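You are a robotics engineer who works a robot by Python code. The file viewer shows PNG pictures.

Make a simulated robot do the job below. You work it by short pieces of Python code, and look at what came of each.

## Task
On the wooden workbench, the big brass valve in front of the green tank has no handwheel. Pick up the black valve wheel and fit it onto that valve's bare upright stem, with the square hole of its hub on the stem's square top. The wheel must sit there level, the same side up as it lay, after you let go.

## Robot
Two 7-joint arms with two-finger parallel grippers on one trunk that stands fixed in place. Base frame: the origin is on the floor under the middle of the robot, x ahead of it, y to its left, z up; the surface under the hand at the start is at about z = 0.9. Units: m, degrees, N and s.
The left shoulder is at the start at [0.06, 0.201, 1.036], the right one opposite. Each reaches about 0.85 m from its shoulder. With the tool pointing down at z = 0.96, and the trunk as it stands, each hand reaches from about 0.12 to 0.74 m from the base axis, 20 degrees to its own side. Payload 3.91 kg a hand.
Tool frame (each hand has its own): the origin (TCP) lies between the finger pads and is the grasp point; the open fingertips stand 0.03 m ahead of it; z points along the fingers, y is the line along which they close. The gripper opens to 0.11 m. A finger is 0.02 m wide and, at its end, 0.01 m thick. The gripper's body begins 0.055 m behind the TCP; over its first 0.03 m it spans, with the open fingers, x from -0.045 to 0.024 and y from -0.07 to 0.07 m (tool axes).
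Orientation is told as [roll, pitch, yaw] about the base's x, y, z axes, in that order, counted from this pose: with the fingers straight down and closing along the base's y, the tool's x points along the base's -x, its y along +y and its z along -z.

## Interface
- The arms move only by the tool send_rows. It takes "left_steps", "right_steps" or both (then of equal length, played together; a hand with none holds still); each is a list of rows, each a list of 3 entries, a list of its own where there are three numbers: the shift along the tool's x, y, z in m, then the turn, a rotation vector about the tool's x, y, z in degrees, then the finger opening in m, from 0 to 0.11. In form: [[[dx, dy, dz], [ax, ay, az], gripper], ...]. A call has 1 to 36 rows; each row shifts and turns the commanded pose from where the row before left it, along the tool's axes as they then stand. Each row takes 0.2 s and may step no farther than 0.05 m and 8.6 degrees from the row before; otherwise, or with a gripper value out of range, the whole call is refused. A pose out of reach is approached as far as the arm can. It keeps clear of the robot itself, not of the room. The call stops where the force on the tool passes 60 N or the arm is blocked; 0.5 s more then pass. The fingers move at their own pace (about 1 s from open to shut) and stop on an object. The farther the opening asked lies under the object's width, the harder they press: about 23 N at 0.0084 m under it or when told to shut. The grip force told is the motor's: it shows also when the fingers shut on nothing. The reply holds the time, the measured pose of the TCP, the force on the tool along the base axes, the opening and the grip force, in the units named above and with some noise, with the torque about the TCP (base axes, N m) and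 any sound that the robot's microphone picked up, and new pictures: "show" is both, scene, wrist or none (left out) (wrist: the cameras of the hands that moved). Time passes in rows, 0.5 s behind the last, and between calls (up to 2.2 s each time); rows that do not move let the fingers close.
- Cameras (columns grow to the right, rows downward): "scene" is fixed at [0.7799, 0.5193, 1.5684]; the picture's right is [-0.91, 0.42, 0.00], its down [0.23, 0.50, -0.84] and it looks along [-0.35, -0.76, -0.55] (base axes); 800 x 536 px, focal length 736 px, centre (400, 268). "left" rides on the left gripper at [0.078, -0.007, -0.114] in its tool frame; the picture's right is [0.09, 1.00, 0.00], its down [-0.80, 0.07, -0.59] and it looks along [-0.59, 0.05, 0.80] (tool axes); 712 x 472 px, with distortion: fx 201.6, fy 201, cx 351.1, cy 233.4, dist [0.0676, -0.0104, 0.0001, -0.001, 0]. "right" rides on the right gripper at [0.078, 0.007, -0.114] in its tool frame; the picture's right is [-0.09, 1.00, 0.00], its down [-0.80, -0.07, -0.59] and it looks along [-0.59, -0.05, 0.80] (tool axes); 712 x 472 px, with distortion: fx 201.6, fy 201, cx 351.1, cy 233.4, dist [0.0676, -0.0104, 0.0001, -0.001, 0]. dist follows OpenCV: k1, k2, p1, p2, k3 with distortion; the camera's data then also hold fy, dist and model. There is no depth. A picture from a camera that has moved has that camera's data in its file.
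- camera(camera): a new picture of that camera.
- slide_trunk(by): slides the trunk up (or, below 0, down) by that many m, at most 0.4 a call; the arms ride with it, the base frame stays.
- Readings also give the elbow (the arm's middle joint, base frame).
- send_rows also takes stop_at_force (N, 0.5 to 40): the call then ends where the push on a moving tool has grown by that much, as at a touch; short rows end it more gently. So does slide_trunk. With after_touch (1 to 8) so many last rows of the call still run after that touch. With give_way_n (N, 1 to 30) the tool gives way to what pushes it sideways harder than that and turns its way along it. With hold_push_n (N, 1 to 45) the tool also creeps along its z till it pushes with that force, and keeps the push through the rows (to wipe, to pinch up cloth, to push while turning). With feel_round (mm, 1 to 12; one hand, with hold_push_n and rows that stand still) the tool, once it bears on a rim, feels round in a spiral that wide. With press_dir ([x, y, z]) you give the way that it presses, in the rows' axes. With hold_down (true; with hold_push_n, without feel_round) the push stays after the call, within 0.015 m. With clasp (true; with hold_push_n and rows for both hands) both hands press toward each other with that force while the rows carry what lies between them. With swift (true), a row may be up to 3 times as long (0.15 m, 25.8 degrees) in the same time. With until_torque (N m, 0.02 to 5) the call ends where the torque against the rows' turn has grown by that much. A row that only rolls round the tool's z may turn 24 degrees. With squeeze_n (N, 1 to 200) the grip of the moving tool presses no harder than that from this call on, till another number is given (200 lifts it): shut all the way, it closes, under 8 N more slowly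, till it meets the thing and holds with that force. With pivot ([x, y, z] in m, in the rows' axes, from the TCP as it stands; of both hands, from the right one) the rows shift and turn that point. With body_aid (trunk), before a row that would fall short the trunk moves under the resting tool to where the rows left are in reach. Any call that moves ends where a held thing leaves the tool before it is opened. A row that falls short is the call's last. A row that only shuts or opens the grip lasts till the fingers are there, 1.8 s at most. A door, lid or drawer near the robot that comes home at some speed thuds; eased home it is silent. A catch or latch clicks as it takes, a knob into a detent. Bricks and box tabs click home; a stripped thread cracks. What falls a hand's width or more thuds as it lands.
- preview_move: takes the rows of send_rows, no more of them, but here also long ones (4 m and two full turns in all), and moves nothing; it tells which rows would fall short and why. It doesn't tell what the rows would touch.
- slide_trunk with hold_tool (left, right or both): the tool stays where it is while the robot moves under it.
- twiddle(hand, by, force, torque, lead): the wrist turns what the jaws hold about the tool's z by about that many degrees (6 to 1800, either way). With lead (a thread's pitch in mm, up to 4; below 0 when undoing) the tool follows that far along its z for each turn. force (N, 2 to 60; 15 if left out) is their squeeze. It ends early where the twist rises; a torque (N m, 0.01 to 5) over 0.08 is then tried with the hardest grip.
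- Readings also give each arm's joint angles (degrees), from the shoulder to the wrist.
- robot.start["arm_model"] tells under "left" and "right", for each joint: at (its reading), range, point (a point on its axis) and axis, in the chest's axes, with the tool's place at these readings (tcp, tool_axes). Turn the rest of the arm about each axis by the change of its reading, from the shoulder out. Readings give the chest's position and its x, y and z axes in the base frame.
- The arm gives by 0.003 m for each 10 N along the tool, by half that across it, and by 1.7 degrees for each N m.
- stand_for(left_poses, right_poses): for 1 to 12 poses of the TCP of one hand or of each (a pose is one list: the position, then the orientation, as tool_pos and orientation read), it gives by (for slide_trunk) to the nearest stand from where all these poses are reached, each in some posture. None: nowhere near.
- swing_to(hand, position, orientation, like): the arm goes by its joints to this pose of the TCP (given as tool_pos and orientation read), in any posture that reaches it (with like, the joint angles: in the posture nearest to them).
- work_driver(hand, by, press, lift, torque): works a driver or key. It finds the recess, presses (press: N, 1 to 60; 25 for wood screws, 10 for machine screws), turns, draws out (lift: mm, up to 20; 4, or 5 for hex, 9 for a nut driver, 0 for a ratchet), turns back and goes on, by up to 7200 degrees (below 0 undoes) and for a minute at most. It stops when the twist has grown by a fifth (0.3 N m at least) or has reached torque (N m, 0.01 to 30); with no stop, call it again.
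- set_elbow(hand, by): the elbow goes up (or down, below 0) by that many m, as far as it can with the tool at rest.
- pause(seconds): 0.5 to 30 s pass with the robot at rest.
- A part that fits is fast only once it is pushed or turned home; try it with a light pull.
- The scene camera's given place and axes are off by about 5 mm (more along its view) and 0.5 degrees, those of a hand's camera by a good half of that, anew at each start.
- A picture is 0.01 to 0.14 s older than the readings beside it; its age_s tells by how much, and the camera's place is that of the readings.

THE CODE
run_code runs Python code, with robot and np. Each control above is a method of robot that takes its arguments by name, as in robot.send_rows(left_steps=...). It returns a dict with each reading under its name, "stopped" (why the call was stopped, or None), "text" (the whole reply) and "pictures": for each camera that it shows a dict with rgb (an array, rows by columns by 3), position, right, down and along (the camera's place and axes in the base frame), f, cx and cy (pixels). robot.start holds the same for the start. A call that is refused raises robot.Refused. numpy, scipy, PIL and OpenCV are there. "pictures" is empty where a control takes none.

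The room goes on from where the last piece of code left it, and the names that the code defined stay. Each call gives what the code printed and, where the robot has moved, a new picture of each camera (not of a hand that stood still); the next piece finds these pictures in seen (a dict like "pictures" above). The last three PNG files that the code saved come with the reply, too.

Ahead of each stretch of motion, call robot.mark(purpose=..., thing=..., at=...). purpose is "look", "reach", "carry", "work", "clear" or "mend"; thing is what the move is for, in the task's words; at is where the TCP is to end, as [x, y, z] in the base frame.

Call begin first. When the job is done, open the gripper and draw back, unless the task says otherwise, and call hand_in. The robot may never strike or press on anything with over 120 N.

Request:
begin()

```text
The code runs in /workdir/runs/start0.
time_s: 0.0
left_tool_pos: [0.3066, 0.0372, 1.2897]
left_orientation: [0.0, 0.2, 0.0]
left_contact_force: [0.2, -0.4, 0.2]
left_torque: [0.03, 0.01, 0.01]
left_grip_width: 0.11
left_gripper_force: 0.1
left_joint angles: [-58.9, 15.5, -9.9, 65.5, -11.4, 114.1, 45.7]
left_elbow: [0.1063, 0.2401, 1.3661]
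right_tool_pos: [0.3881, -0.3155, 1.2192]
right_orientation: [0.1, 0.0, 0.0]
right_contact_force: [0.6, -0.6, -0.1]
right_torque: [0.0, -0.03, 0.02]
right_grip_width: 0.1099
right_gripper_force: 0.1
right_joint angles: [5.3, 3.9, 11.0, 73.7, -21.3, 103.6, 0.8]
right_elbow: [0.0822, -0.3186, 1.3521]
trunk travel left (down, up): [-0.48, 0.11]
chest position: [0.0011, -0.0009, 1.0353]
chest axes: [[1.0, 0.0004, -0.0011], [-0.0004, 1.0, 0.0006], [0.0011, -0.0006, 1.0]]
at 0 s; pictures: scene, right, left
```

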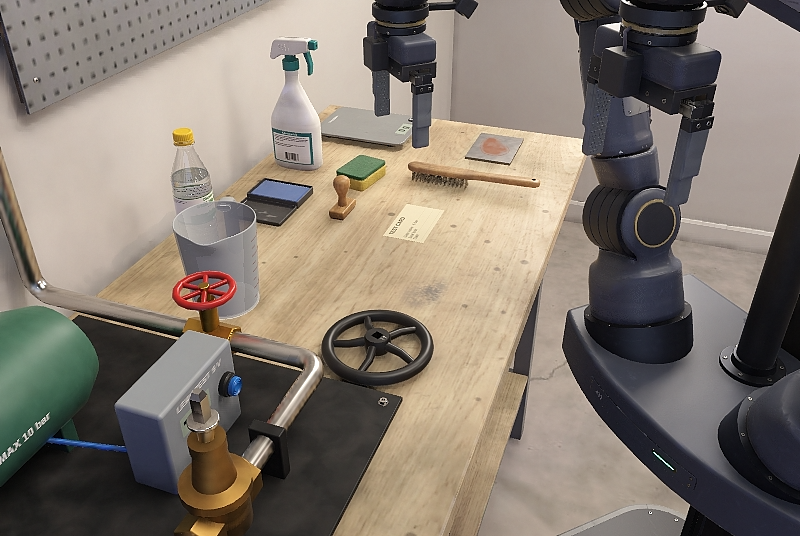

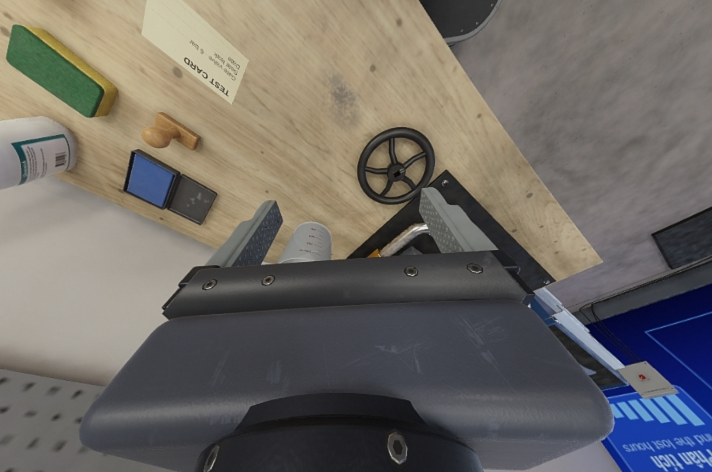

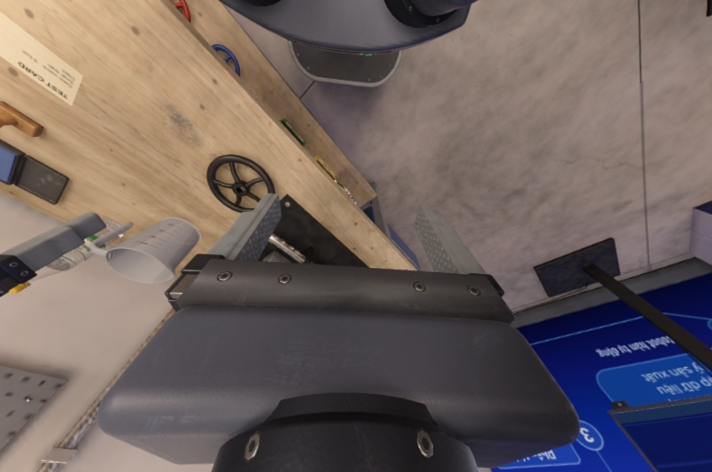

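```python
import numpy as np, cv2
from PIL import Image
S=robot.start
print(S.keys())
for k,p in S['pictures'].items():
    print(k,{a:(b if a!='rgb' else b.shape) for a,b in p.items()})
print(S['arm_model'])
def crop(p,x0,y0,x1,y1,s,name):
    im=Image.fromarray(p['rgb'] if isinstance(p,dict) else p).crop((x0,y0,x1,y1)).resize(((x1-x0)*s,(y1-y0)*s),Image.BICUBIC); im.save(name)
P=S['pictures']
crop(P['scene'],150,360,290,536,6,'a.png')
crop(P['scene'],310,295,450,400,7,'b.png')
crop(P['right'],345,115,455,215,9,'c.png')
```

```text
dict_keys(['stopped', 'text', 'time_s', 'left_tool_pos', 'left_orientation', 'left_contact_force', 'left_torque', 'left_grip_width', 'left_gripper_force', 'left_joint angles', 'left_elbow', 'right_tool_pos', 'right_orientation', 'right_contact_force', 'right_torque', 'right_grip_width', 'right_gripper_force', 'right_joint angles', 'right_elbow', 'trunk travel left (down, up)', 'chest position', 'chest axes', 'pictures', 'arm_model'])
scene {'position': array([0.7799, 0.5193, 1.5684]), 'right': array([-0.9094,  0.416 ,  0.    ]), 'down': array([ 0.2267,  0.4956, -0.8385]), 'along': array([-0.3488, -0.7625, -0.545 ]), 'f': 736.3, 'cx': 400.0, 'cy': 268.0, 'age_s': 0.13, 'rgb': (536, 800, 3)}
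right {'position': array([ 0.3085, -0.3104,  1.3318]), 'right': array([0.0855, 0.9964, 0.001 ]), 'down': array([ 0.8009, -0.0694,  0.5947]), 'along': array([ 0.5926, -0.0501, -0.8039]), 'f': 201.6, 'cx': 351.1, 'cy': 233.4, 'fy': 201.0, 'dist': array([ 0.0676, -0.0104,  0.0001, -0.001 ,  0.    ]), 'model': 'radial', 'age_s': 0.13, 'rgb': (472, 712, 3)}
left {'position': array([0.2297, 0.0301, 1.4025]), 'right': array([-0.0891,  0.996 ,  0.0021]), 'down': array([0.8011, 0.0705, 0.5944]), 'along': array([ 0.5919,  0.0546, -0.8041]), 'f': 201.6, 'cx': 351.1, 'cy': 233.4, 'fy': 201.0, 'dist': array([ 0.0676, -0.0104,  0.0001, -0.001 ,  0.    ]), 'model': 'radial', 'age_s': 0.104, 'rgb': (472, 712, 3)}
{'left': {'at': [-58.9, 15.45, -9.94, 65.51, -11.38, 114.15, 45.67], 'range': [[-129.0, 129.0], [-84.0, 118.0], [-147.0, 147.0], [2.0, 152.0], [-164.0, 164.0], [-115.0, 115.0], [-172.0, 172.0]], 'point': [[0.059, 0.1467, -0.151], [0.0588, 0.202, 0.0002], [0.0727, 0.2139, 0.0999], [0.105, 0.2415, 0.3327], [0.1686, 0.1764, 0.3736], [0.3038, 0.038, 0.4607], [0.3039, 0.038, 0.3907]], 'axis': [[-0.0011, 0.3435, 0.9392], [0.8565, 0.4851, -0.1764], [-0.1365, -0.1168, -0.9837], [0.7576, 0.6275, -0.1796], [-0.6375, 0.6522, -0.4103], [0.715, 0.6991, 0.0003], [-0.0012, 0.0007, 1.0]], 'slides': [False, False, False, False, False, False, False], 'tcp': [0.3041, 0.0379, 0.2557], 'tool_axes': [[-1.0, -0.0005, -0.0012], [-0.0005, 1.0, -0.0007], [0.0012, -0.0007, -1.0]]}, 'right': {'at': [5.3, 3.86, 10.98, 73.74, -21.27, 103.59, 0.8], 'range': [[-129.0, 129.0], [-84.0, 118.0], [-147.0, 147.0], [2.0, 152.0], [-164.0, 164.0], [-115.0, 115.0], [-172.0, 172.0]], 'point': [[0.059, -0.1457, -0.1508], [0.0588, -0.2008, 0.0004], [0.0655, -0.236, 0.0953], [0.0811, -0.3182, 0.3166], [0.1781, -0.3168, 0.3401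], [0.3843, -0.3139, 0.3902], [0.3844, -0.3139, 0.3202]], 'axis': [[0.0011, 0.3423, -0.9396], [0.092, 0.9356, 0.341], [0.066, -0.3474, 0.9354], [-0.0988, 0.9305, 0.3526], [0.9717, 0.0138, 0.2359], [-0.0142, 0.9999, 0.0], [0.0011, 0.0, -1.0]], 'slides': [False, False, False, False, False, False, False], 'tcp': [0.3845, -0.3139, 0.1852], 'tool_axes': [[-1.0, -0.0002, -0.0011], [-0.0002, 1.0, 0.0], [0.0011, 0.0, -1.0]]}}
at 0 s; pictures: a.png, b.png, c.png
```

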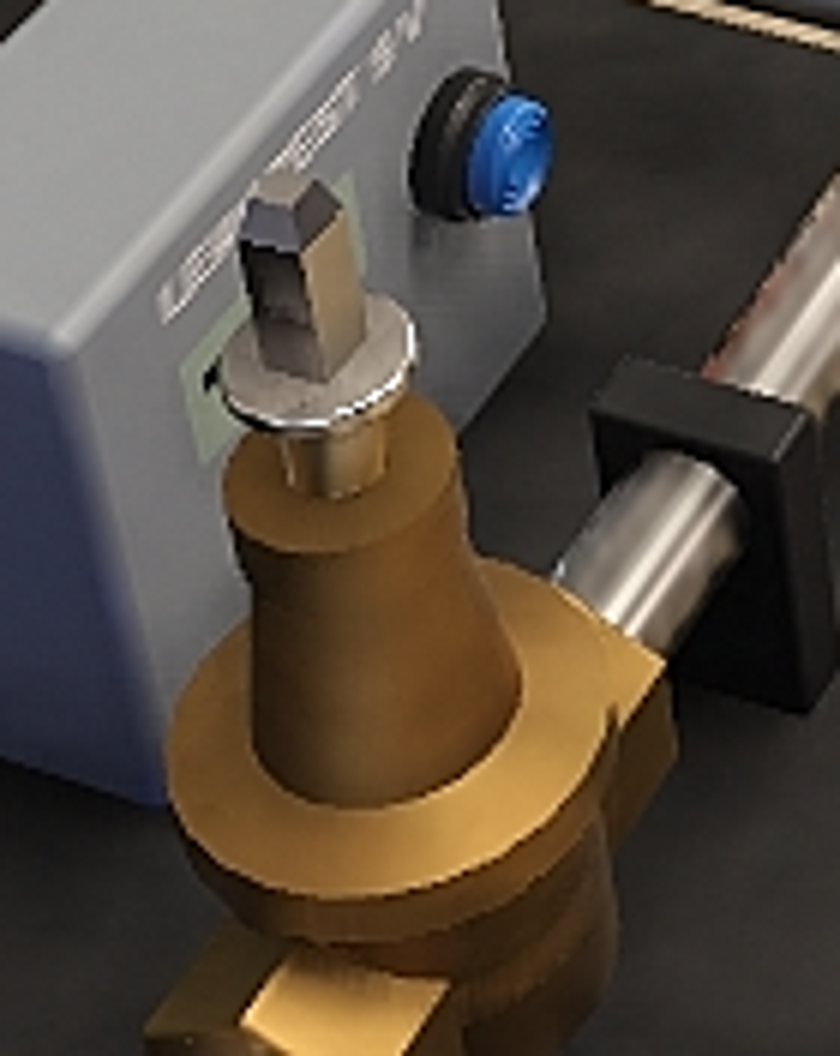

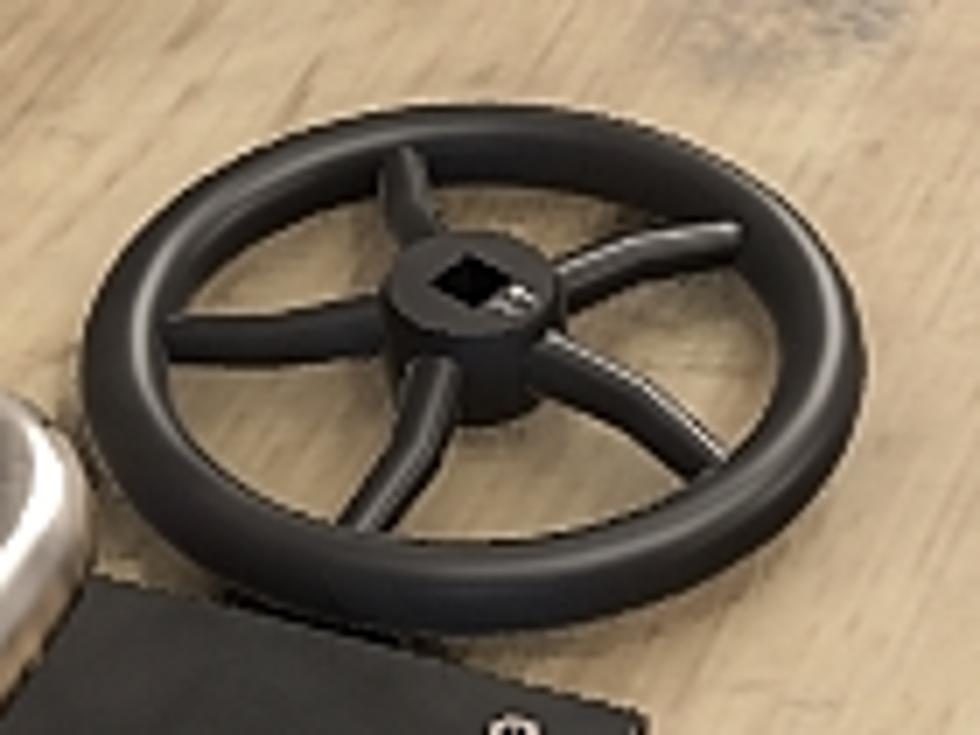

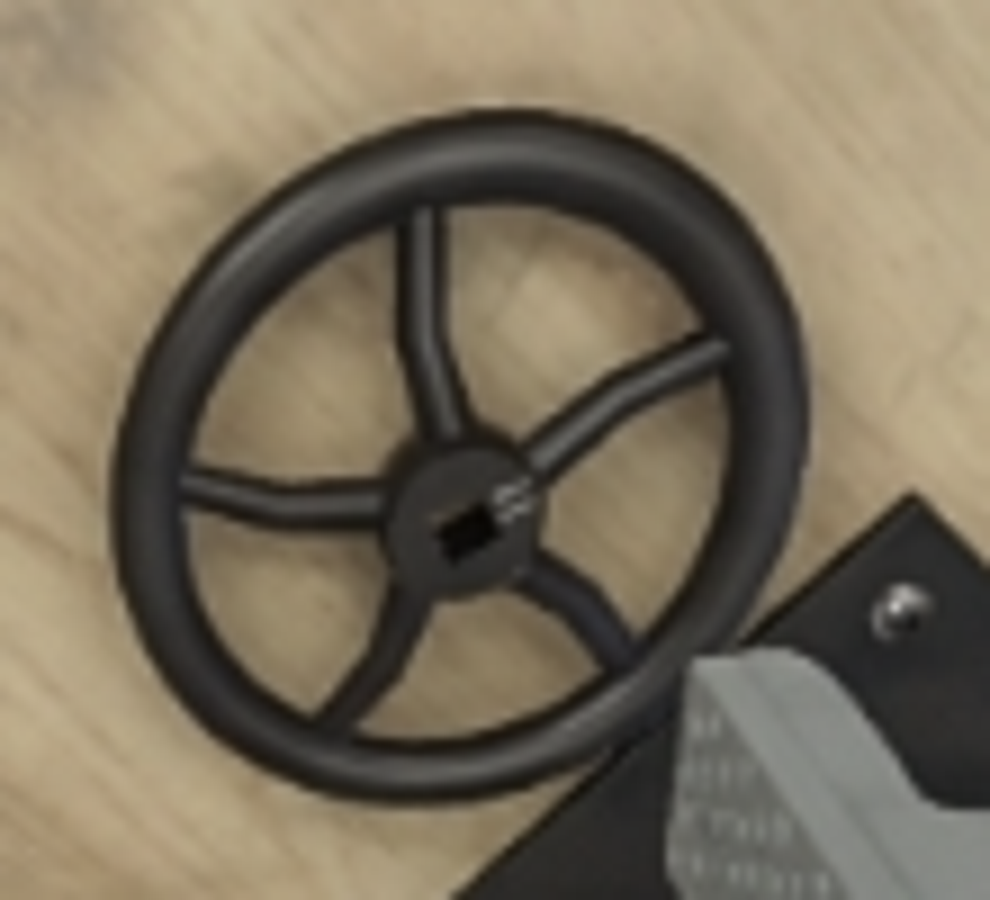

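```python
from scipy.spatial.transform import Rotation as Rot
from scipy.optimize import least_squares
def axes(p):
    M=np.array([p['right'],p['down'],p['along']],float).T
    U,_,Vt=np.linalg.svd(M); return U@Vt
def ray(p,u,v):
    if 'dist' in p:
        K=np.array([[p['f'],0,p['cx']],[0,p['fy'],p['cy']],[0,0,1]])
        n=cv2.undistortPointsIter(np.array([[[u,v]]],float),K,np.array(p['dist'],float),None,None,(3,100,1e-9))[0,0]
    else: n=np.array([(u-p['cx'])/p['f'],(v-p['cy'])/p['f']])
    d=axes(p)@np.array([n[0],n[1],1]); return np.array(p['position'],float),d/np.linalg.norm(d)
def proj(p,X):
    X=np.atleast_2d(X); c=(X-p['position'])@axes(p)
    x=c[:,0]/c[:,2]; y=c[:,1]/c[:,2]
    if 'dist' in p:
        k1,k2,p1,p2,k3=p['dist']; r2=x*x+y*y; g=1+k1*r2+k2*r2**2+k3*r2**3
        x,y=x*g+2*p1*x*y+p2*(r2+2*x*x), y*g+p1*(r2+2*y*y)+2*p2*x*y
    return np.c_[p['cx']+p['f']*x,p['cy']+p.get('fy',p['f'])*y]
def onz(p,u,v,z):
    o,d=ray(p,u,v); return o+d*(z-o[2])/d[2]
def tri(obs):
    A=np.zeros((3,3));b=np.zeros(3);R=[]
    for p,u,v in obs:
        o,d=ray(p,u,v);M=np.eye(3)-np.outer(d,d);A+=M;b+=M@o;R.append((o,M))
    X=np.linalg.solve(A,b); return X,[round(np.linalg.norm(M@(X-o)),4) for o,M in R]
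np.set_printoptions(precision=4,suppress=True)
crop(P['left'],195,140,315,240,8,'a.png')
print(tri([(P['scene'],377.1,335.1),(P['right'],396.7,173.9)]))
print('screw',tri([(P['scene'],383.5,401),(P['right'],445.3,182.9),(P['left'],288,204)]))
print('corner',tri([(P['scene'],402,397),(P['right'],446.5,169.7),(P['left'],287,194)]))
for z in (1.0,1.03,1.06,1.09,1.12): print(onz(P['scene'],197.5,391.5,z))
crop(P['scene'],0,250,460,536,3,'b.png')
crop(P['right'],330,150,620,340,4,'c.png')
```

```text
(array([ 0.4677, -0.2319,  0.9268]), [np.float64(0.0036), np.float64(0.0036)])
screw (array([ 0.5064, -0.1202,  0.9098]), [np.float64(0.0049), np.float64(0.0048), np.float64(0.0043)])
corner (array([ 0.4793, -0.1215,  0.905 ]), [np.float64(0.0052), np.float64(0.005), np.float64(0.0045)])
[ 0.7296 -0.1388  1.    ]
[ 0.7323 -0.104   1.03  ]
[ 0.7349 -0.0693  1.06  ]
[ 0.7376 -0.0346  1.09  ]
[0.7402 0.0002 1.12  ]
at 0 s; pictures: a.png, b.png, c.png
```

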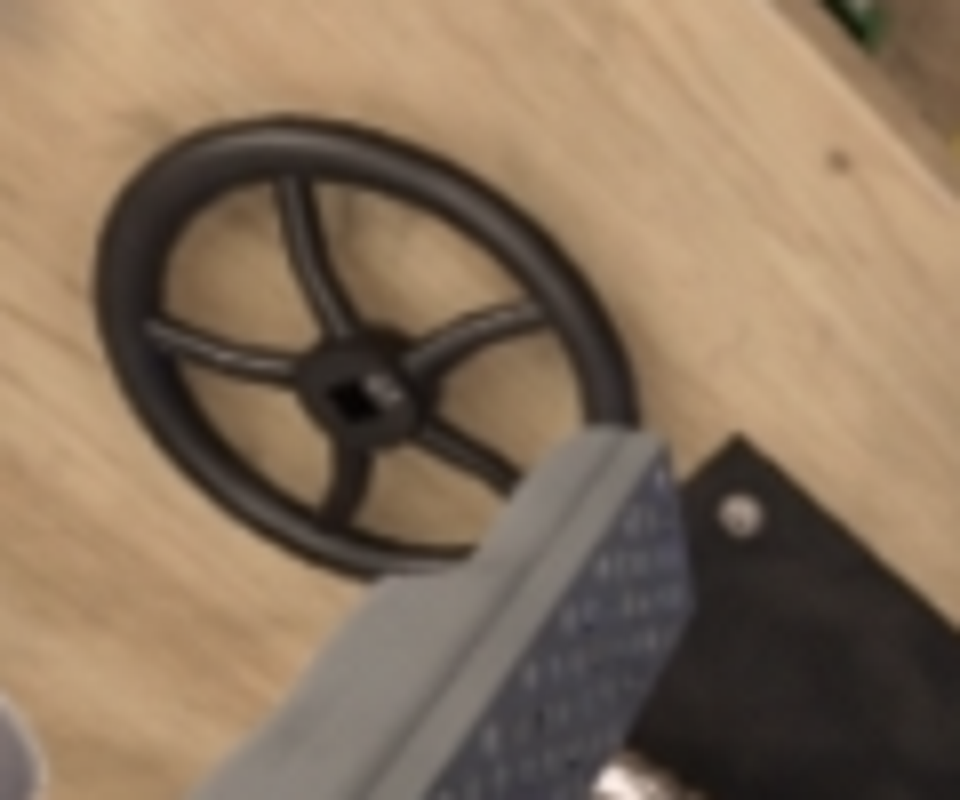

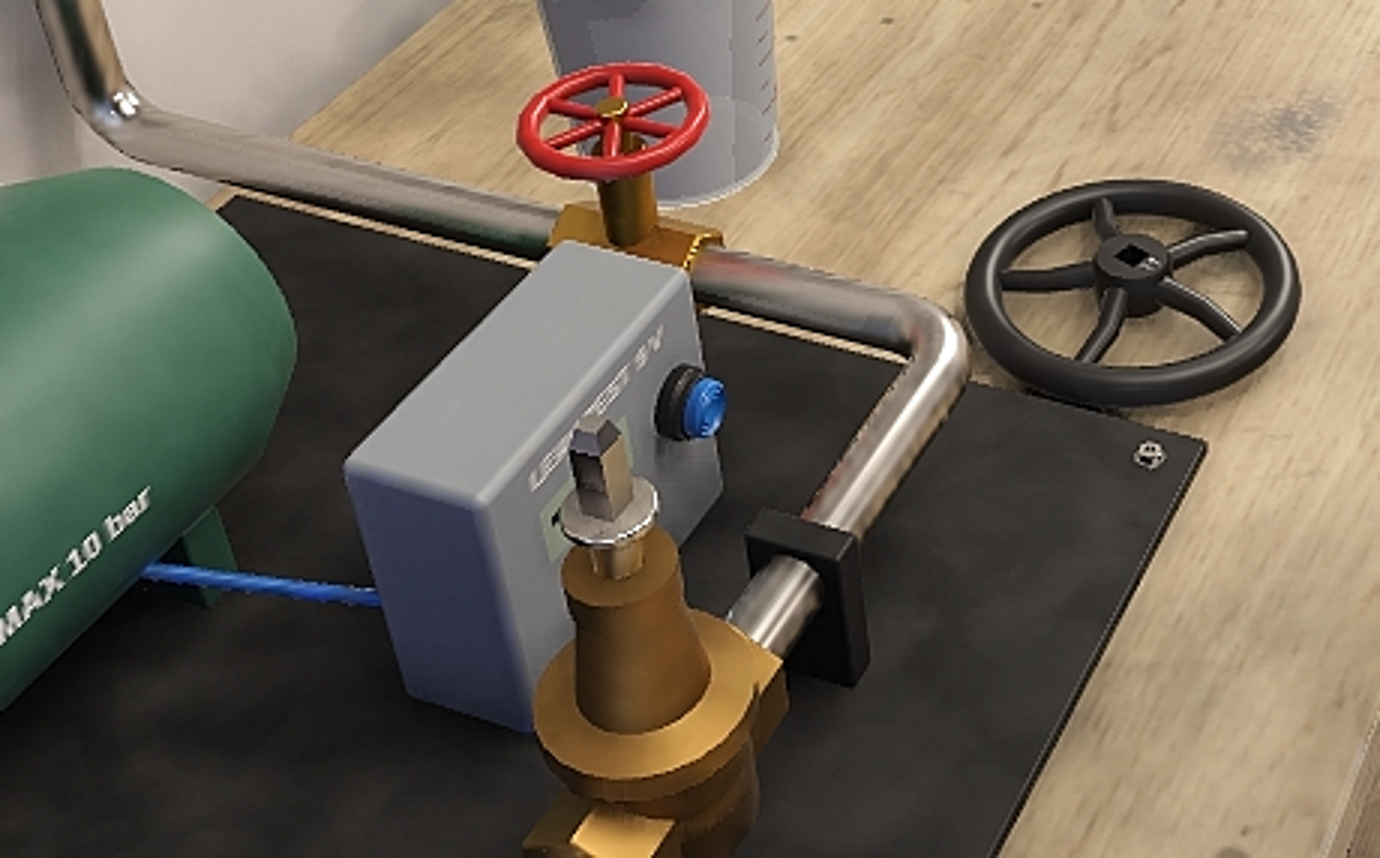

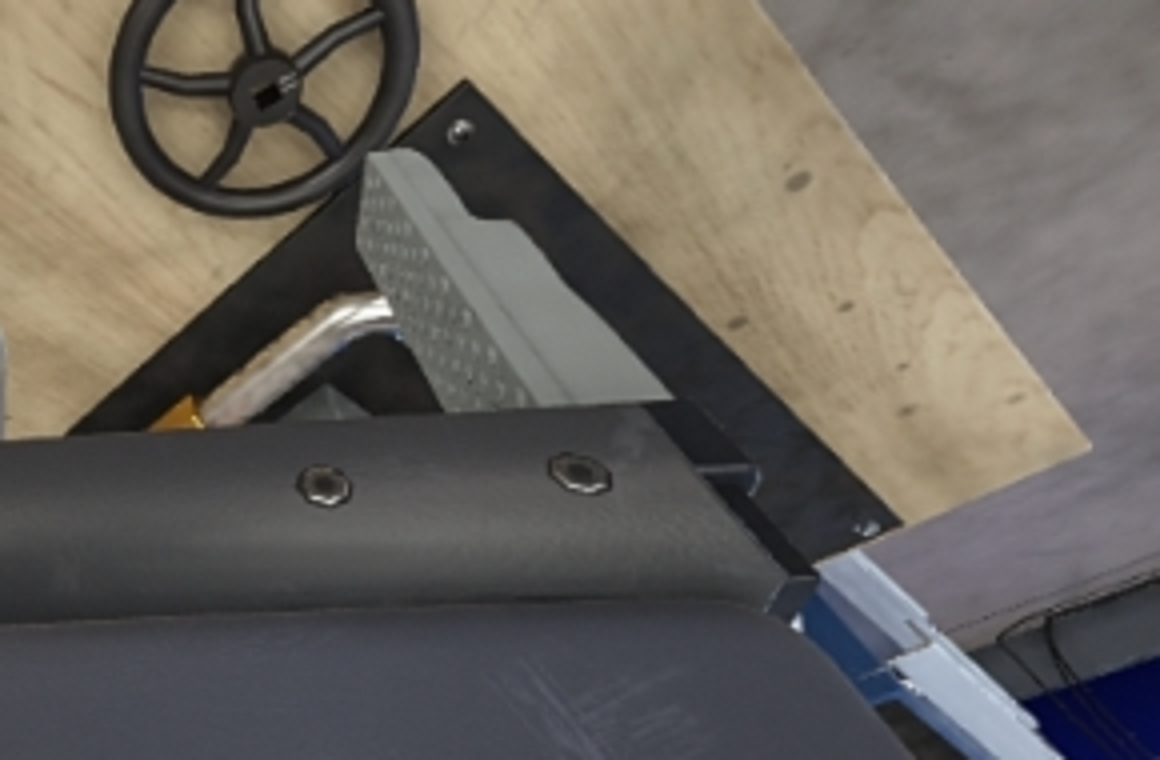

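```python
def ortho(p,xc,yc,z,half,n=800,img=None):
    # picture: up = +x, left = +y
    g=(np.arange(n)+.5)/n*2*half-half
    Y,X=np.meshgrid(yc-g,xc-g)
    uv=proj(p,np.c_[X.ravel(),Y.ravel(),np.full(X.size,z)]).astype(np.float32)-0.5
    return cv2.remap(p['rgb'] if img is None else img,uv[:,0].reshape(n,n),uv[:,1].reshape(n,n),cv2.INTER_CUBIC)
Image.fromarray(np.hstack([ortho(P[k],0.5,-0.3,0.9,0.4,640) for k in ('scene','right','left')])).save('a.png')
Image.fromarray(np.hstack([ortho(P[k],0.468,-0.232,0.925,0.09,640) for k in ('scene','right','left')])).save('b.png')
sc=P['scene']
c0=onz(sc,402,397,0.905); c1=onz(sc,992/3,536,0.905); c2=onz(sc,232/3,250+196/3,0.905)
print(c0,c1,c2,np.degrees(np.arctan2(*(c1-c0)[[1,0]])),np.degrees(np.arctan2(*(c2-c0)[[1,0]])))
b=onz(sc,856/3,250+686/3,0.905); print('clamp base',b)
for z in (0.96,0.97,0.98,0.99): print(z,onz(sc,842/3,250+557/3,z),onz(sc,745/3,250+535/3,z))
```

```text
[ 0.4812 -0.1275  0.905 ] [0.6389 0.0345 0.905 ] [ 0.8511 -0.492   0.905 ] 45.75508291241969 -44.575978762521636
clamp base [ 0.6596 -0.0601  0.905 ]
0.96 [ 0.6561 -0.0735  0.96  ] [ 0.6862 -0.0997  0.96  ]
0.97 [ 0.6581 -0.0638  0.97  ] [ 0.6877 -0.0895  0.97  ]
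0.98 [ 0.6601 -0.054   0.98  ] [ 0.6892 -0.0794  0.98  ]
0.99 [ 0.6622 -0.0443  0.99  ] [ 0.6908 -0.0692  0.99  ]
at 0 s; pictures: a.png, b.png
```

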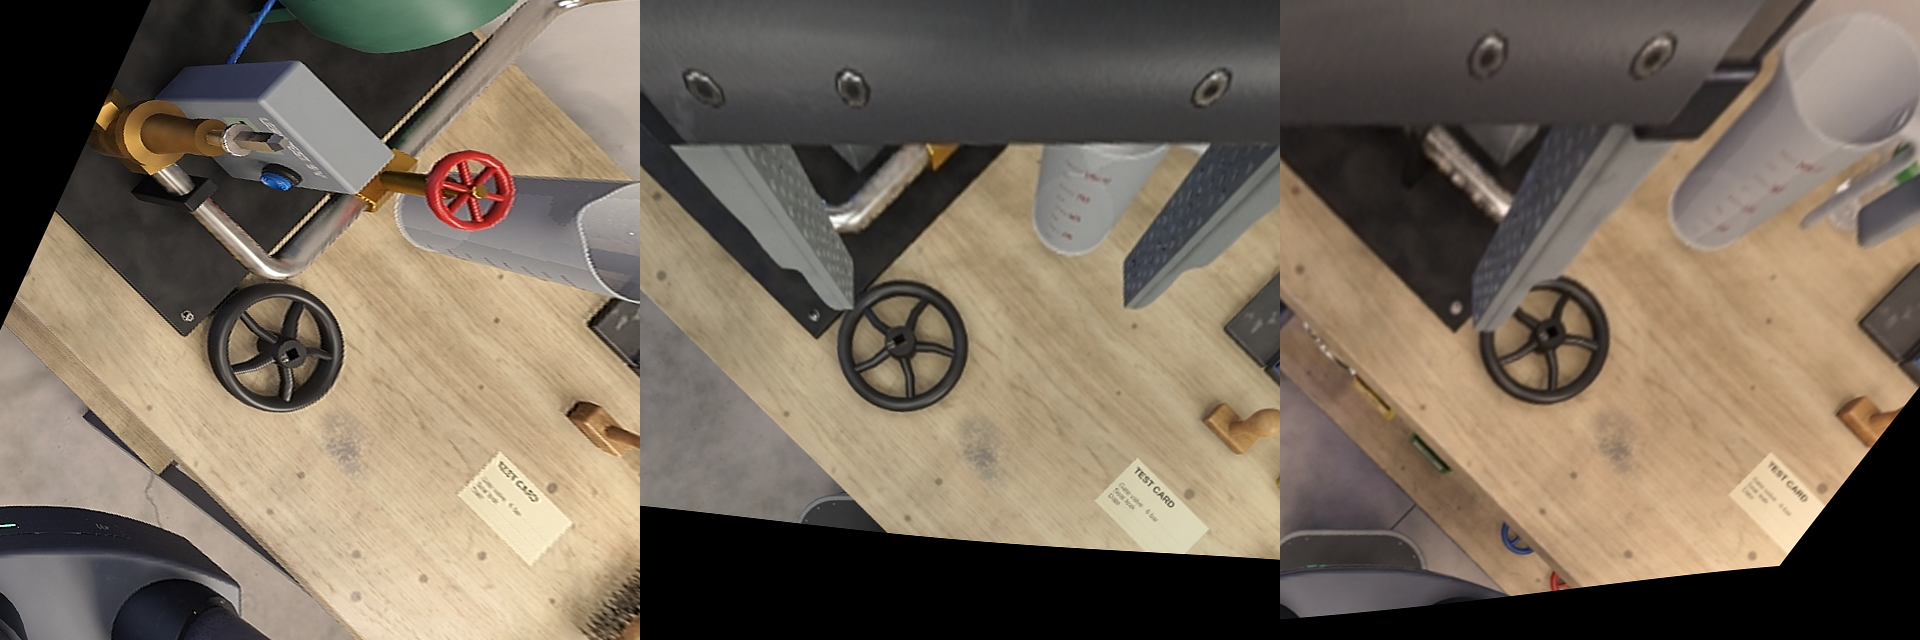

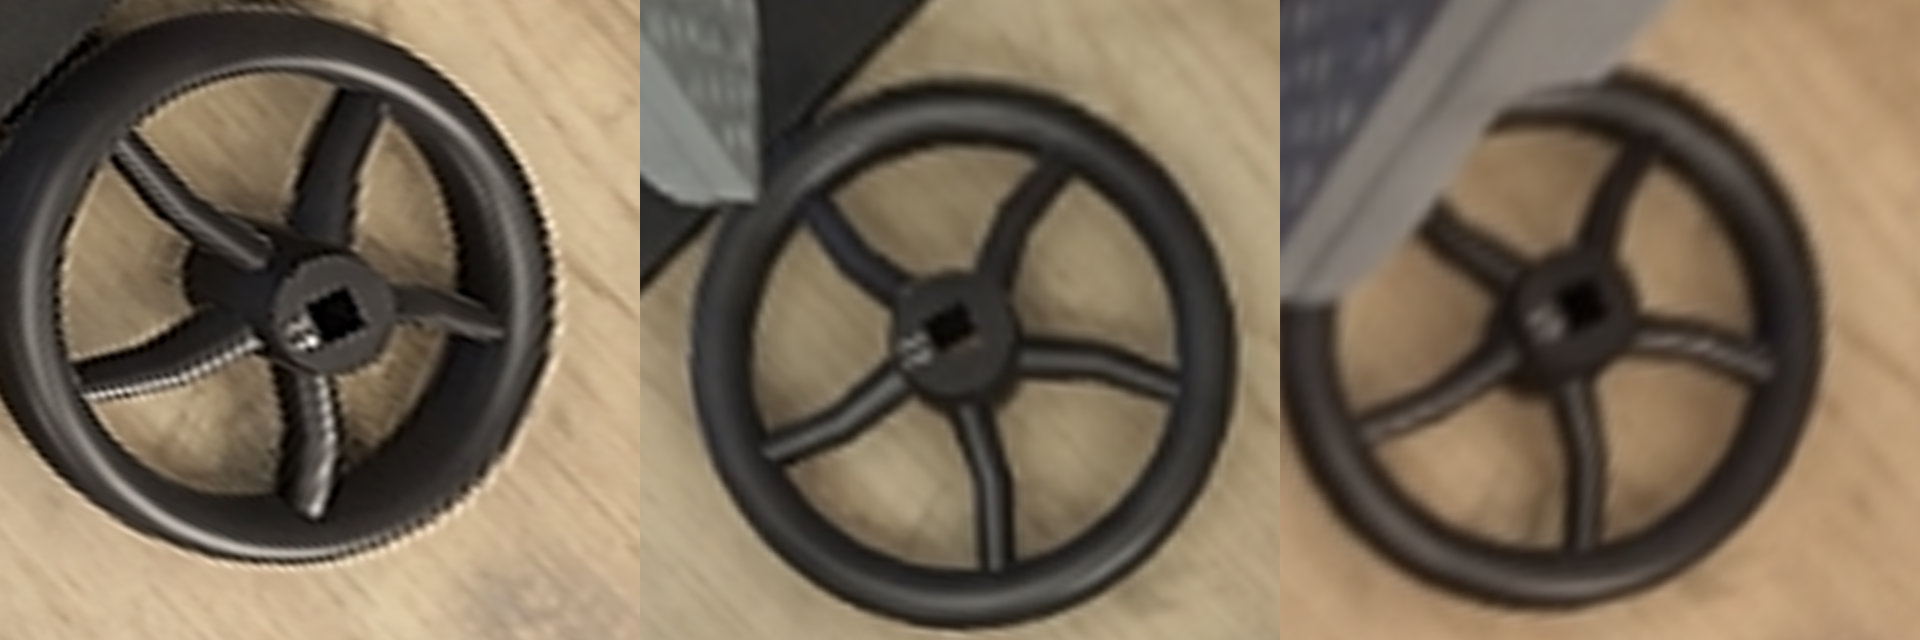

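```python
def avg(cam,n=6):
    ps=[robot.camera(camera=cam)['pictures'][cam] for _ in range(n)]
    p=dict(ps[0]); p['rgb']=np.mean([q['rgb'].astype(float) for q in ps],0).round().astype(np.uint8)
    for k in ('position','right','down','along'): p[k]=np.mean([q[k] for q in ps],0)
    return p
r=robot.camera(camera='scene'); print(r['text'])
A0={k:avg(k) for k in ('scene','right','left')}
print(robot.camera(camera='right')['text'])
sc=A0['scene']
crop(sc,178,380,228,445,16,'a.png')
crop(A0['right'],195,175,515,285,5,'b.png')
crop(sc,350,20,460,160,7,'c.png')
pts=[onz(sc,150+u/6,360+v/6,1.08) for u,v in [(260,366),(326,380),(366,340)]]
for a,b in ((0,1),(1,2)):
    d=pts[b]-pts[a]; print(np.linalg.norm(d),np.degrees(np.arctan2(d[1],d[0])))
p=A0['right']; T=np.array(S['right_tool_pos'])
for u,v,y in [(275,201,-.055),(284,221,-.055),(240,264,-.055),(260,263,-.055),(421.3,188.5,.055),(419.3,212,.055),(461,252,.055),(441,253,.055)]:
    o,d=ray(p,u,v); print(o+d*(T[1]+y-o[1])/d[1]-T)
```

```text
taken
taken
0.011213140893504205 140.00008815252417
0.00958542494943221 -141.10223474865037
[-0.0162 -0.055  -0.019 ]
[ 0.0031 -0.055  -0.0223]
[-0.0127 -0.055   0.0406]
[ 0.0005 -0.055   0.0269]
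[-0.0077  0.055  -0.0385]
[ 0.0121  0.055  -0.0355]
[-0.0053  0.055   0.0343]
[0.0127 0.055  0.0152]
at 0 s; pictures: a.png, b.png, c.png
```

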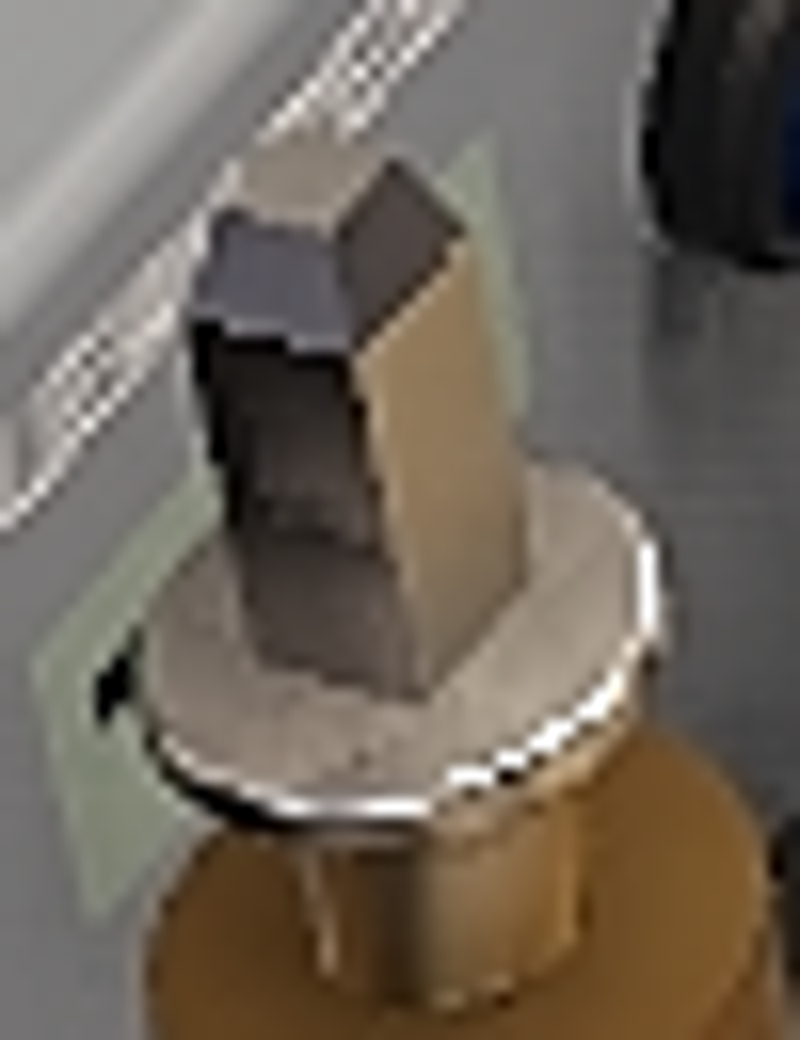

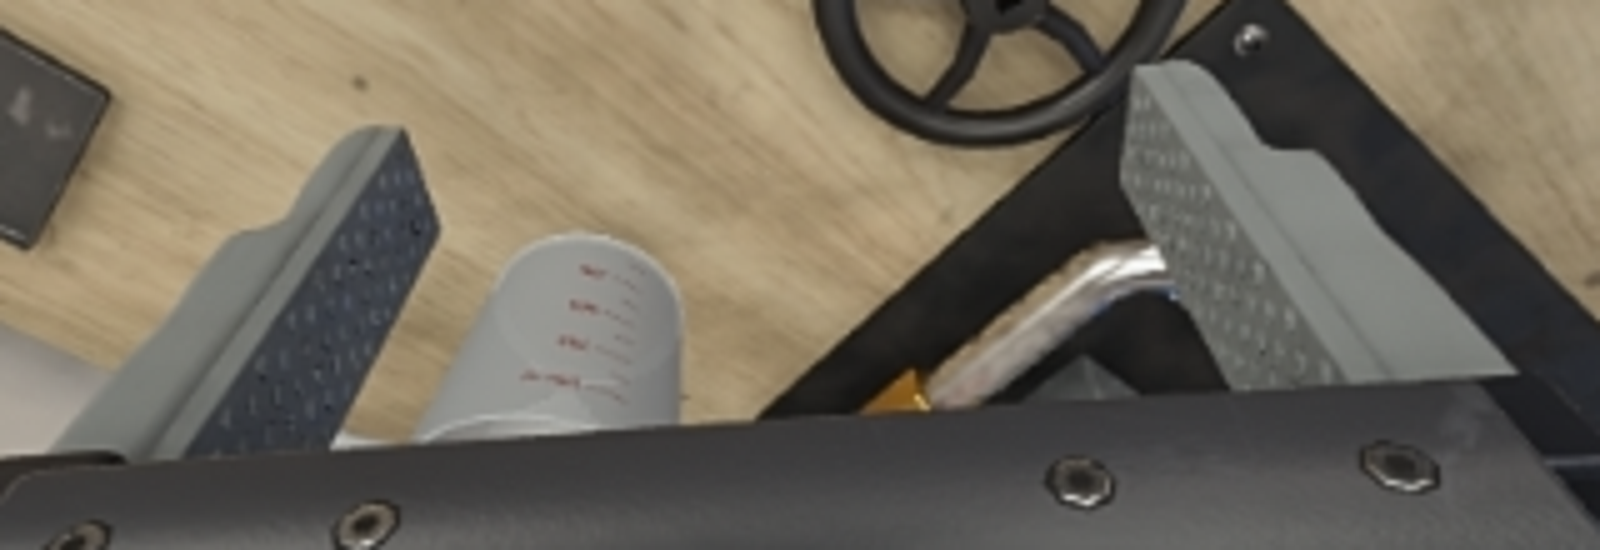

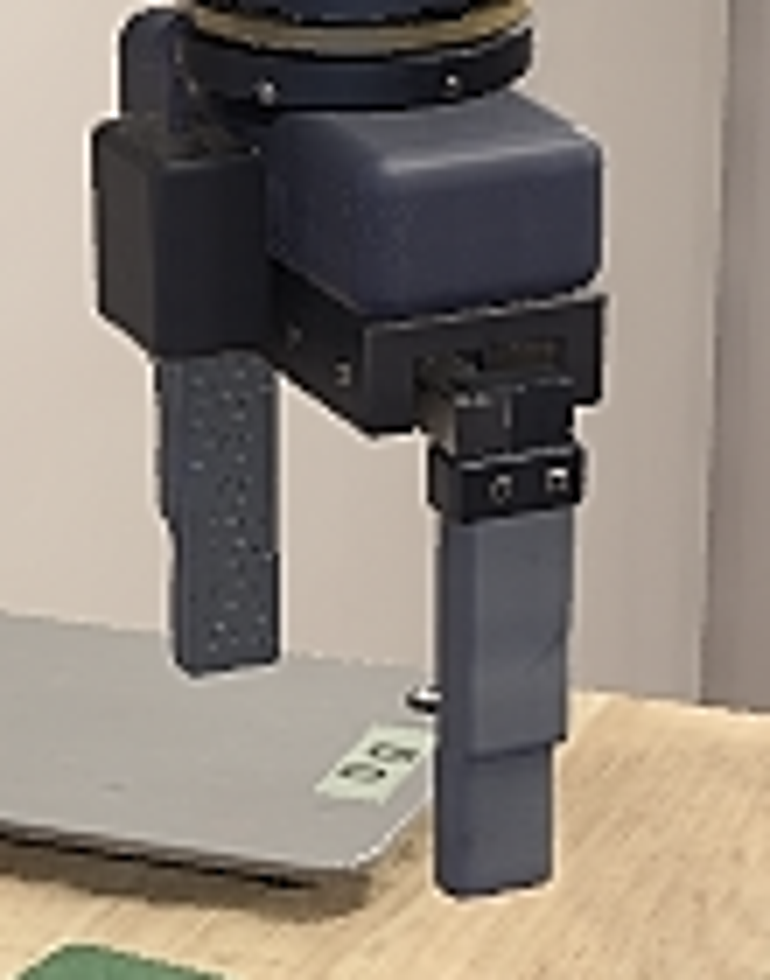

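```python
crop(A0['left'],195,175,515,285,5,'a.png')
crop(sc,570,70,730,220,7,'b.png')
def hp(im):
    g=cv2.cvtColor(im,cv2.COLOR_RGB2GRAY).astype(np.float32)
    return cv2.GaussianBlur(g,(0,0),1.3)-cv2.GaussianBlur(g,(0,0),7)
def wood(im):
    h=cv2.cvtColor(im,cv2.COLOR_RGB2HSV)
    return (h[...,0]>10)&(h[...,0]<30)&(h[...,1]>20)&(h[...,1]<135)&(h[...,2]>85)
def match(pa,pb,z=0.9,xc=0.5,yc=-0.3,half=0.45,n=900,w=20,sr=22,step=25,th=0.75):
    oa,ob=ortho(pa,xc,yc,z,half,n),ortho(pb,xc,yc,z,half,n); a,b=hp(oa),hp(ob); wa,wb=wood(oa),wood(ob)
    out=[]; res=2*half/n
    W=lambda i,j: np.array([xc+half-(i+.5)*res,yc+half-(j+.5)*res,z])
    for i in range(w+sr,n-w-sr,step):
        for j in range(w+sr,n-w-sr,step):
            X=W(i,j)
            if (X[0]-X[1])<0.55: continue
            if wa[i-w:i+w+1,j-w:j+w+1].mean()<.97 or wb[i-w:i+w+1,j-w:j+w+1].mean()<.97: continue
            t=a[i-w:i+w+1,j-w:j+w+1]
            m=cv2.matchTemplate(b[i-w-sr:i+w+sr+1,j-w-sr:j+w+sr+1],t,cv2.TM_CCOEFF_NORMED)
            y,x=np.unravel_index(m.argmax(),m.shape)
            if m[y,x]<th or min(x,y)<1 or max(x,y)>=2*sr: continue
            H=np.array([[m[y+1,x]+m[y-1,x]-2*m[y,x],(m[y+1,x+1]+m[y-1,x-1]-m[y+1,x-1]-m[y-1,x+1])/4],[0,m[y,x+1]+m[y,x-1]-2*m[y,x]]]);H[1,0]=H[0,1]
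            if np.linalg.eigvalsh(-H)[0]<0.025: continue
            d=-np.linalg.solve(H,[(m[y+1,x]-m[y-1,x])/2,(m[y,x+1]-m[y,x-1])/2])
            Xb=W(i+y-sr+d[0],j+x-sr+d[1])
            out.append((proj(pa,X)[0],proj(pb,Xb)[0],X,Xb-X,m[y,x]))
    return out
M={}
for a,b in (('scene','right'),('scene','left'),('right','left')):
    M[a,b]=match(A0[a],A0[b]); print(a,b,len(M[a,b]))
    for m in M[a,b][::6]: print('  ',m[2][:2],m[3][:2]*1000,round(m[4],2))
```

```text
scene right 115
   [ 0.5825 -0.3425] [-5.7674  2.7533] 0.77
   [ 0.5575 -0.4675] [-6.42    2.6373] 0.75
   [ 0.5075 -0.3675] [-6.7418  2.6884] 0.95
   [ 0.4825 -0.4675] [-7.2024  2.6562] 0.96
   [ 0.4575 -0.4675] [-7.2397  2.8647] 0.97
   [ 0.4325 -0.1175] [-7.5851  3.3335] 0.96
   [ 0.4325 -0.5675] [-7.1952  3.472 ] 0.94
   [ 0.3825 -0.3425] [-7.2034  3.2755] 0.95
   [ 0.3575 -0.2425] [-7.5792  3.0705] 0.87
   [ 0.3575 -0.3925] [-7.7507  2.7917] 0.95
   [ 0.3325 -0.2675] [-7.8987  2.8529] 0.95
   [ 0.3325 -0.4175] [-7.8029  2.9405] 0.95
   [ 0.3075 -0.2675] [-8.0032  2.7367] 0.98
   [ 0.3075 -0.4175] [-7.8603  2.9833] 0.96
   [ 0.3075 -0.5675] [-7.4118  3.9478] 0.96
   [ 0.2825 -0.3425] [-7.8105  2.9341] 0.94
   [ 0.2825 -0.4925] [-7.5214  3.8181] 0.95
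   [ 0.2825 -0.6425] [-7.5968  4.3326] 0.97
   [ 0.2575 -0.5425] [-7.6007  3.9735] 0.95
   [ 0.2575 -0.6925] [-7.2395  5.3455] 0.86
scene left 99
   [ 0.5825 -0.3675] [0.1935 7.7492] 0.9
   [ 0.5325 -0.4175] [-0.0441  8.4785] 0.88
   [ 0.5075 -0.4425] [-0.3384  9.1498] 0.89
   [ 0.4575 -0.4675] [-0.3264  9.8631] 0.93
   [ 0.4325 -0.4925] [-0.4441 10.3223] 0.91
   [ 0.4075 -0.5175] [-0.6422 10.4765] 0.92
   [ 0.3575 -0.2425] [0.4808 9.023 ] 0.77
   [ 0.3575 -0.3925] [-0.1929  9.7842] 0.9
   [ 0.3325 -0.3175] [0.4032 9.824 ] 0.93
   [ 0.3325 -0.4925] [ 0.3039 11.5682] 0.94
   [ 0.3075 -0.3175] [0.1494 9.9659] 0.93
   [ 0.3075 -0.4675] [ 0.25   11.5528] 0.95
   [ 0.2825 -0.3175] [-0.0092  9.8121] 0.91
   [ 0.2825 -0.4675] [ 0.1122 11.5825] 0.95
   [ 0.2575 -0.3675] [-0.1913 10.4596] 0.88
   [ 0.2575 -0.5425] [ 0.2125 12.6894] 0.83
   [ 0.2325 -0.4675] [ 0.0237 11.7618] 0.92
right left 82
   [ 0.6325 -0.3675] [5.9575 4.5929] 0.92
   [ 0.5575 -0.4675] [6.1226 6.2227] 0.96
   [ 0.4575 -0.1175] [7.8315 3.3802] 0.96
   [ 0.4325 -0.4925] [7.038  7.4383] 0.94
   [ 0.3825 -0.2925] [6.4289 4.8777] 0.92
   [ 0.3575 -0.2925] [7.6441 6.0424] 0.97
   [ 0.3325 -0.2425] [8.1681 6.1666] 0.94
   [ 0.3325 -0.3925] [7.5657 6.9668] 0.94
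   [ 0.3075 -0.2675] [8.0096 6.3159] 0.99
   [ 0.3075 -0.4175] [7.4763 7.3819] 0.95
   [ 0.3075 -0.5675] [7.3199 8.4192] 0.98
   [ 0.2825 -0.4175] [7.4624 7.3378] 0.94
   [ 0.2575 -0.3175] [8.0614 6.9394] 0.89
   [ 0.2575 -0.4675] [7.4757 7.9304] 0.98
at 0 s; pictures: a.png, b.png
```

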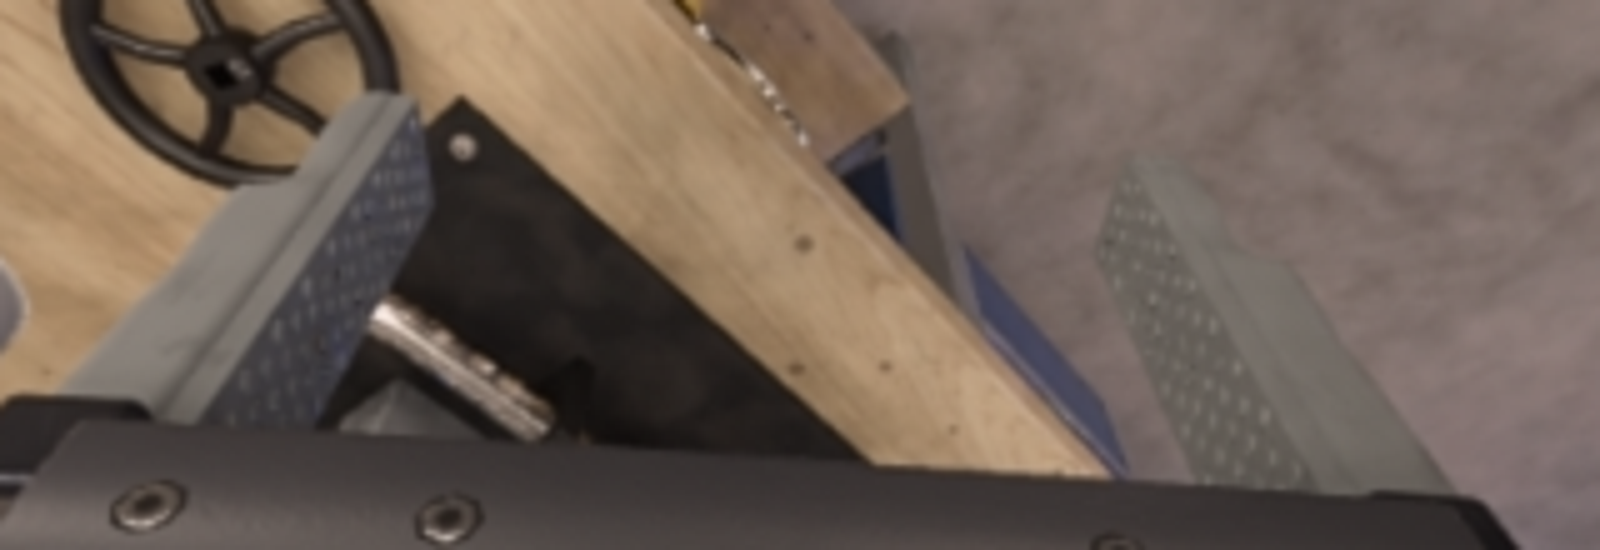

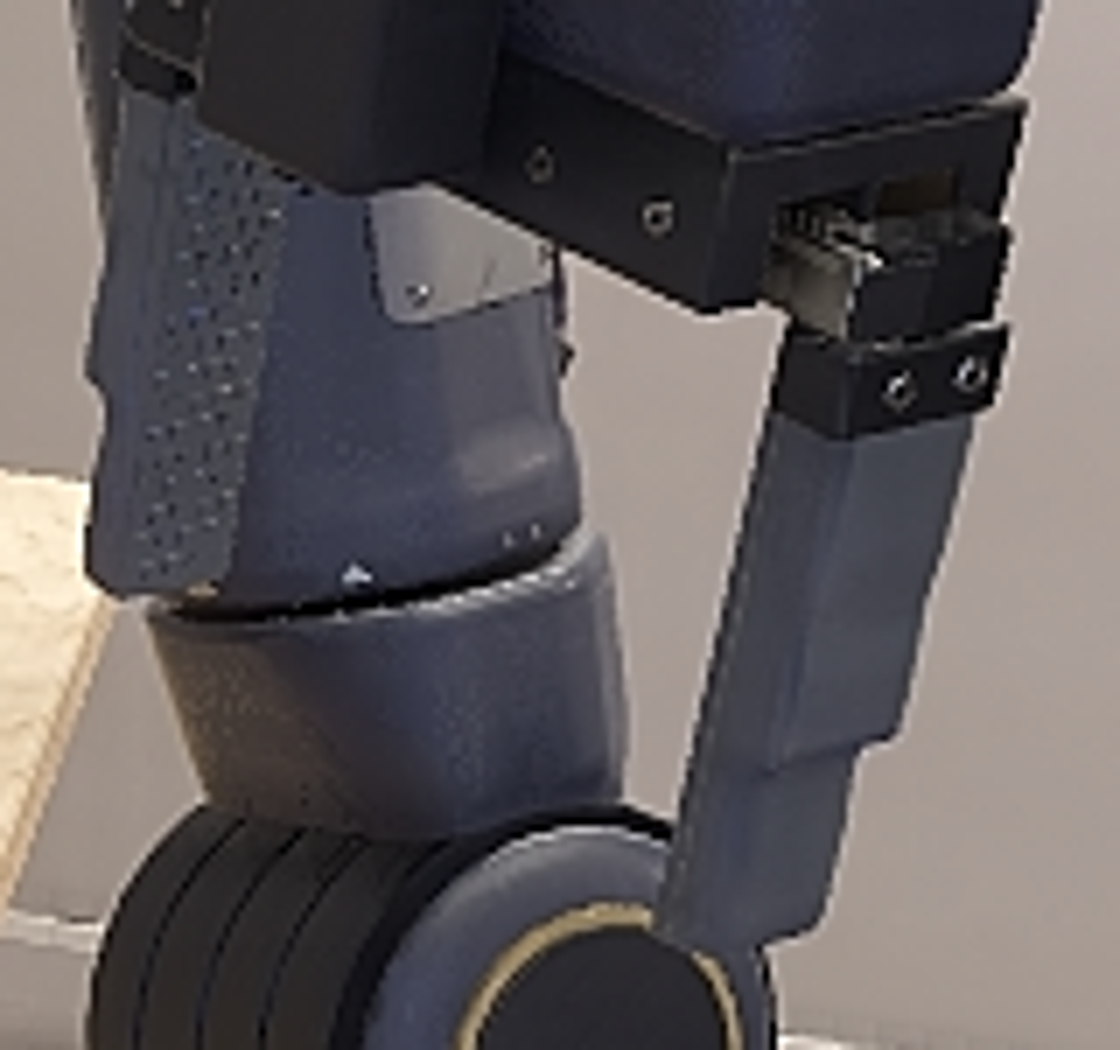

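```python
R0=np.diag([-1.,1,-1])
def Rof(o): return Rot.from_euler('xyz',o,degrees=True).as_matrix()@R0
def oof(R): return Rot.from_matrix(R@R0.T).as_euler('xyz',degrees=True)
def pose(r,h='right'): return np.array(r[h+'_tool_pos'],float),Rof(r[h+'_orientation'])
def corr(p,c):
    q=dict(p); Mx=axes(p); q['position']=p['position']+Mx@c[:3]; Mx=Mx@Rot.from_rotvec(c[3:]).as_matrix()
    q['right'],q['down'],q['along']=Mx.T; return q
def rays(p,uv):
    uv=np.asarray(uv,float)
    if 'dist' in p:
        K=np.array([[p['f'],0,p['cx']],[0,p['fy'],p['cy']],[0,0,1]])
        n=cv2.undistortPointsIter(uv[:,None],K,np.array(p['dist'],float),None,None,(3,100,1e-9))[:,0]
    else: n=(uv-[p['cx'],p['cy']])/p['f']
    return np.c_[n,np.ones(len(n))]@axes(p).T
def onzs(p,uv,z):
    d=rays(p,uv); return p['position']+d*((z-p['position'][2])/d[:,2])[:,None]
tips=np.array([[.01,-.055,.03],[-.01,-.055,.03],[.01,.055,.03],[-.01,.055,.03]])
W=lambda h,X:pose(S,h)[0]+X@pose(S,h)[1].T
V={k:(k,A0[k]) for k in A0}
known=[('right',W('right',tips),np.array([(403,128),(441,228),(1133,67),(1120,184)])/5+[195,175]),
('left',W('left',tips),np.array([(415,100),(436,203),(1130,155),(1093,250)])/5+[195,175]),
('scene',W('right',tips[:2]),np.array([(279,663),(190,675)])/7+[350,20]),
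('scene',W('left',tips[:2]),np.array([(228,575),(125,598)])/7+[570,70])]
ci={'scene':0,'right':6,'left':12}
sig=np.r_[[.005,.005,.008],[.009]*3,[.003]*3,[.005]*3,[.003]*3,[.005]*3]
def res(x,show=False):
    C={k:corr(p,x[ci[c]:ci[c]+6]) for k,(c,p) in V.items()}; z=x[18]; r=[x[:18]/sig,[(z-.9)/.01]]
    for k,X,uv in known:
        e=proj(C[k],X)-uv; r.append(e.ravel()/0.9)
        if show: print(k,e.round(1).tolist())
    for (a,b),m in M.items():
        if not m: continue
        e=(onzs(C[a],[q[0] for q in m],z)-onzs(C[b],[q[1] for q in m],z))[:,:2]; r.append(e.ravel()/0.0006)
        if show: print(a,b,len(m),np.median(abs(e),0)*1000)
    return np.concatenate(r)
def BA():
    global cal,zt
    s=least_squares(res,np.r_[np.zeros(18),.9],loss='soft_l1',x_scale=.001); cal=s.x; zt=cal[18]
    res(cal,True); print(cal[:18].reshape(3,6)*1000,zt); print(np.sqrt(np.diag(np.linalg.inv(s.jac.T@s.jac)))*1000)
BA()
cc=lambda k,p:corr(p,cal[ci[k]:ci[k]+6])
C0={k:cc(k,A0[k]) for k in A0}
print(tri([(C0['scene'],377.3,335.1),(C0['right'],396.5,173.6),(C0['left'],239.4,189.4)]))
Image.fromarray(np.hstack([ortho(C0[k],0.468,-0.229,zt+0.022,0.03,640) for k in ('scene','right','left')]).astype(float).__mul__(2).clip(0,255).astype(np.uint8)).save('b.png')
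```

```text
right [[0.4, -0.5], [0.4, 1.2], [-0.5, 0.1], [-1.0, 0.1]]
left [[1.7, -1.3], [0.5, 0.4], [-0.6, -0.8], [-0.2, 0.9]]
scene [[0.4, -1.1], [0.0, -0.6]]
scene [[1.3, -0.2], [-0.0, -0.0]]
scene right 115 [0.1123 0.1648]
scene left 99 [0.1355 0.1191]
right left 82 [0.0603 0.1202]
[[ 5.1425 -0.3717 -5.9766 -2.395   3.2918  1.4178]
 [ 4.4022  1.8376  2.4777  6.5748 -4.408   0.3021]
 [ 1.0818 -3.4719 -3.6919  5.9654 -2.8864 -1.4941]] 0.8982638750231209
[1.7336 0.7887 1.7772 0.6488 1.6343 1.1135 0.5004 0.5137 0.5499 1.6006
 1.6737 1.6405 0.5484 0.5277 0.7517 1.0146 1.4755 1.4516 0.8888]
(array([ 0.4634, -0.2282,  0.9251]), [np.float64(0.0007), np.float64(0.0009), np.float64(0.0014)])
at 0 s; pictures: b.png
```

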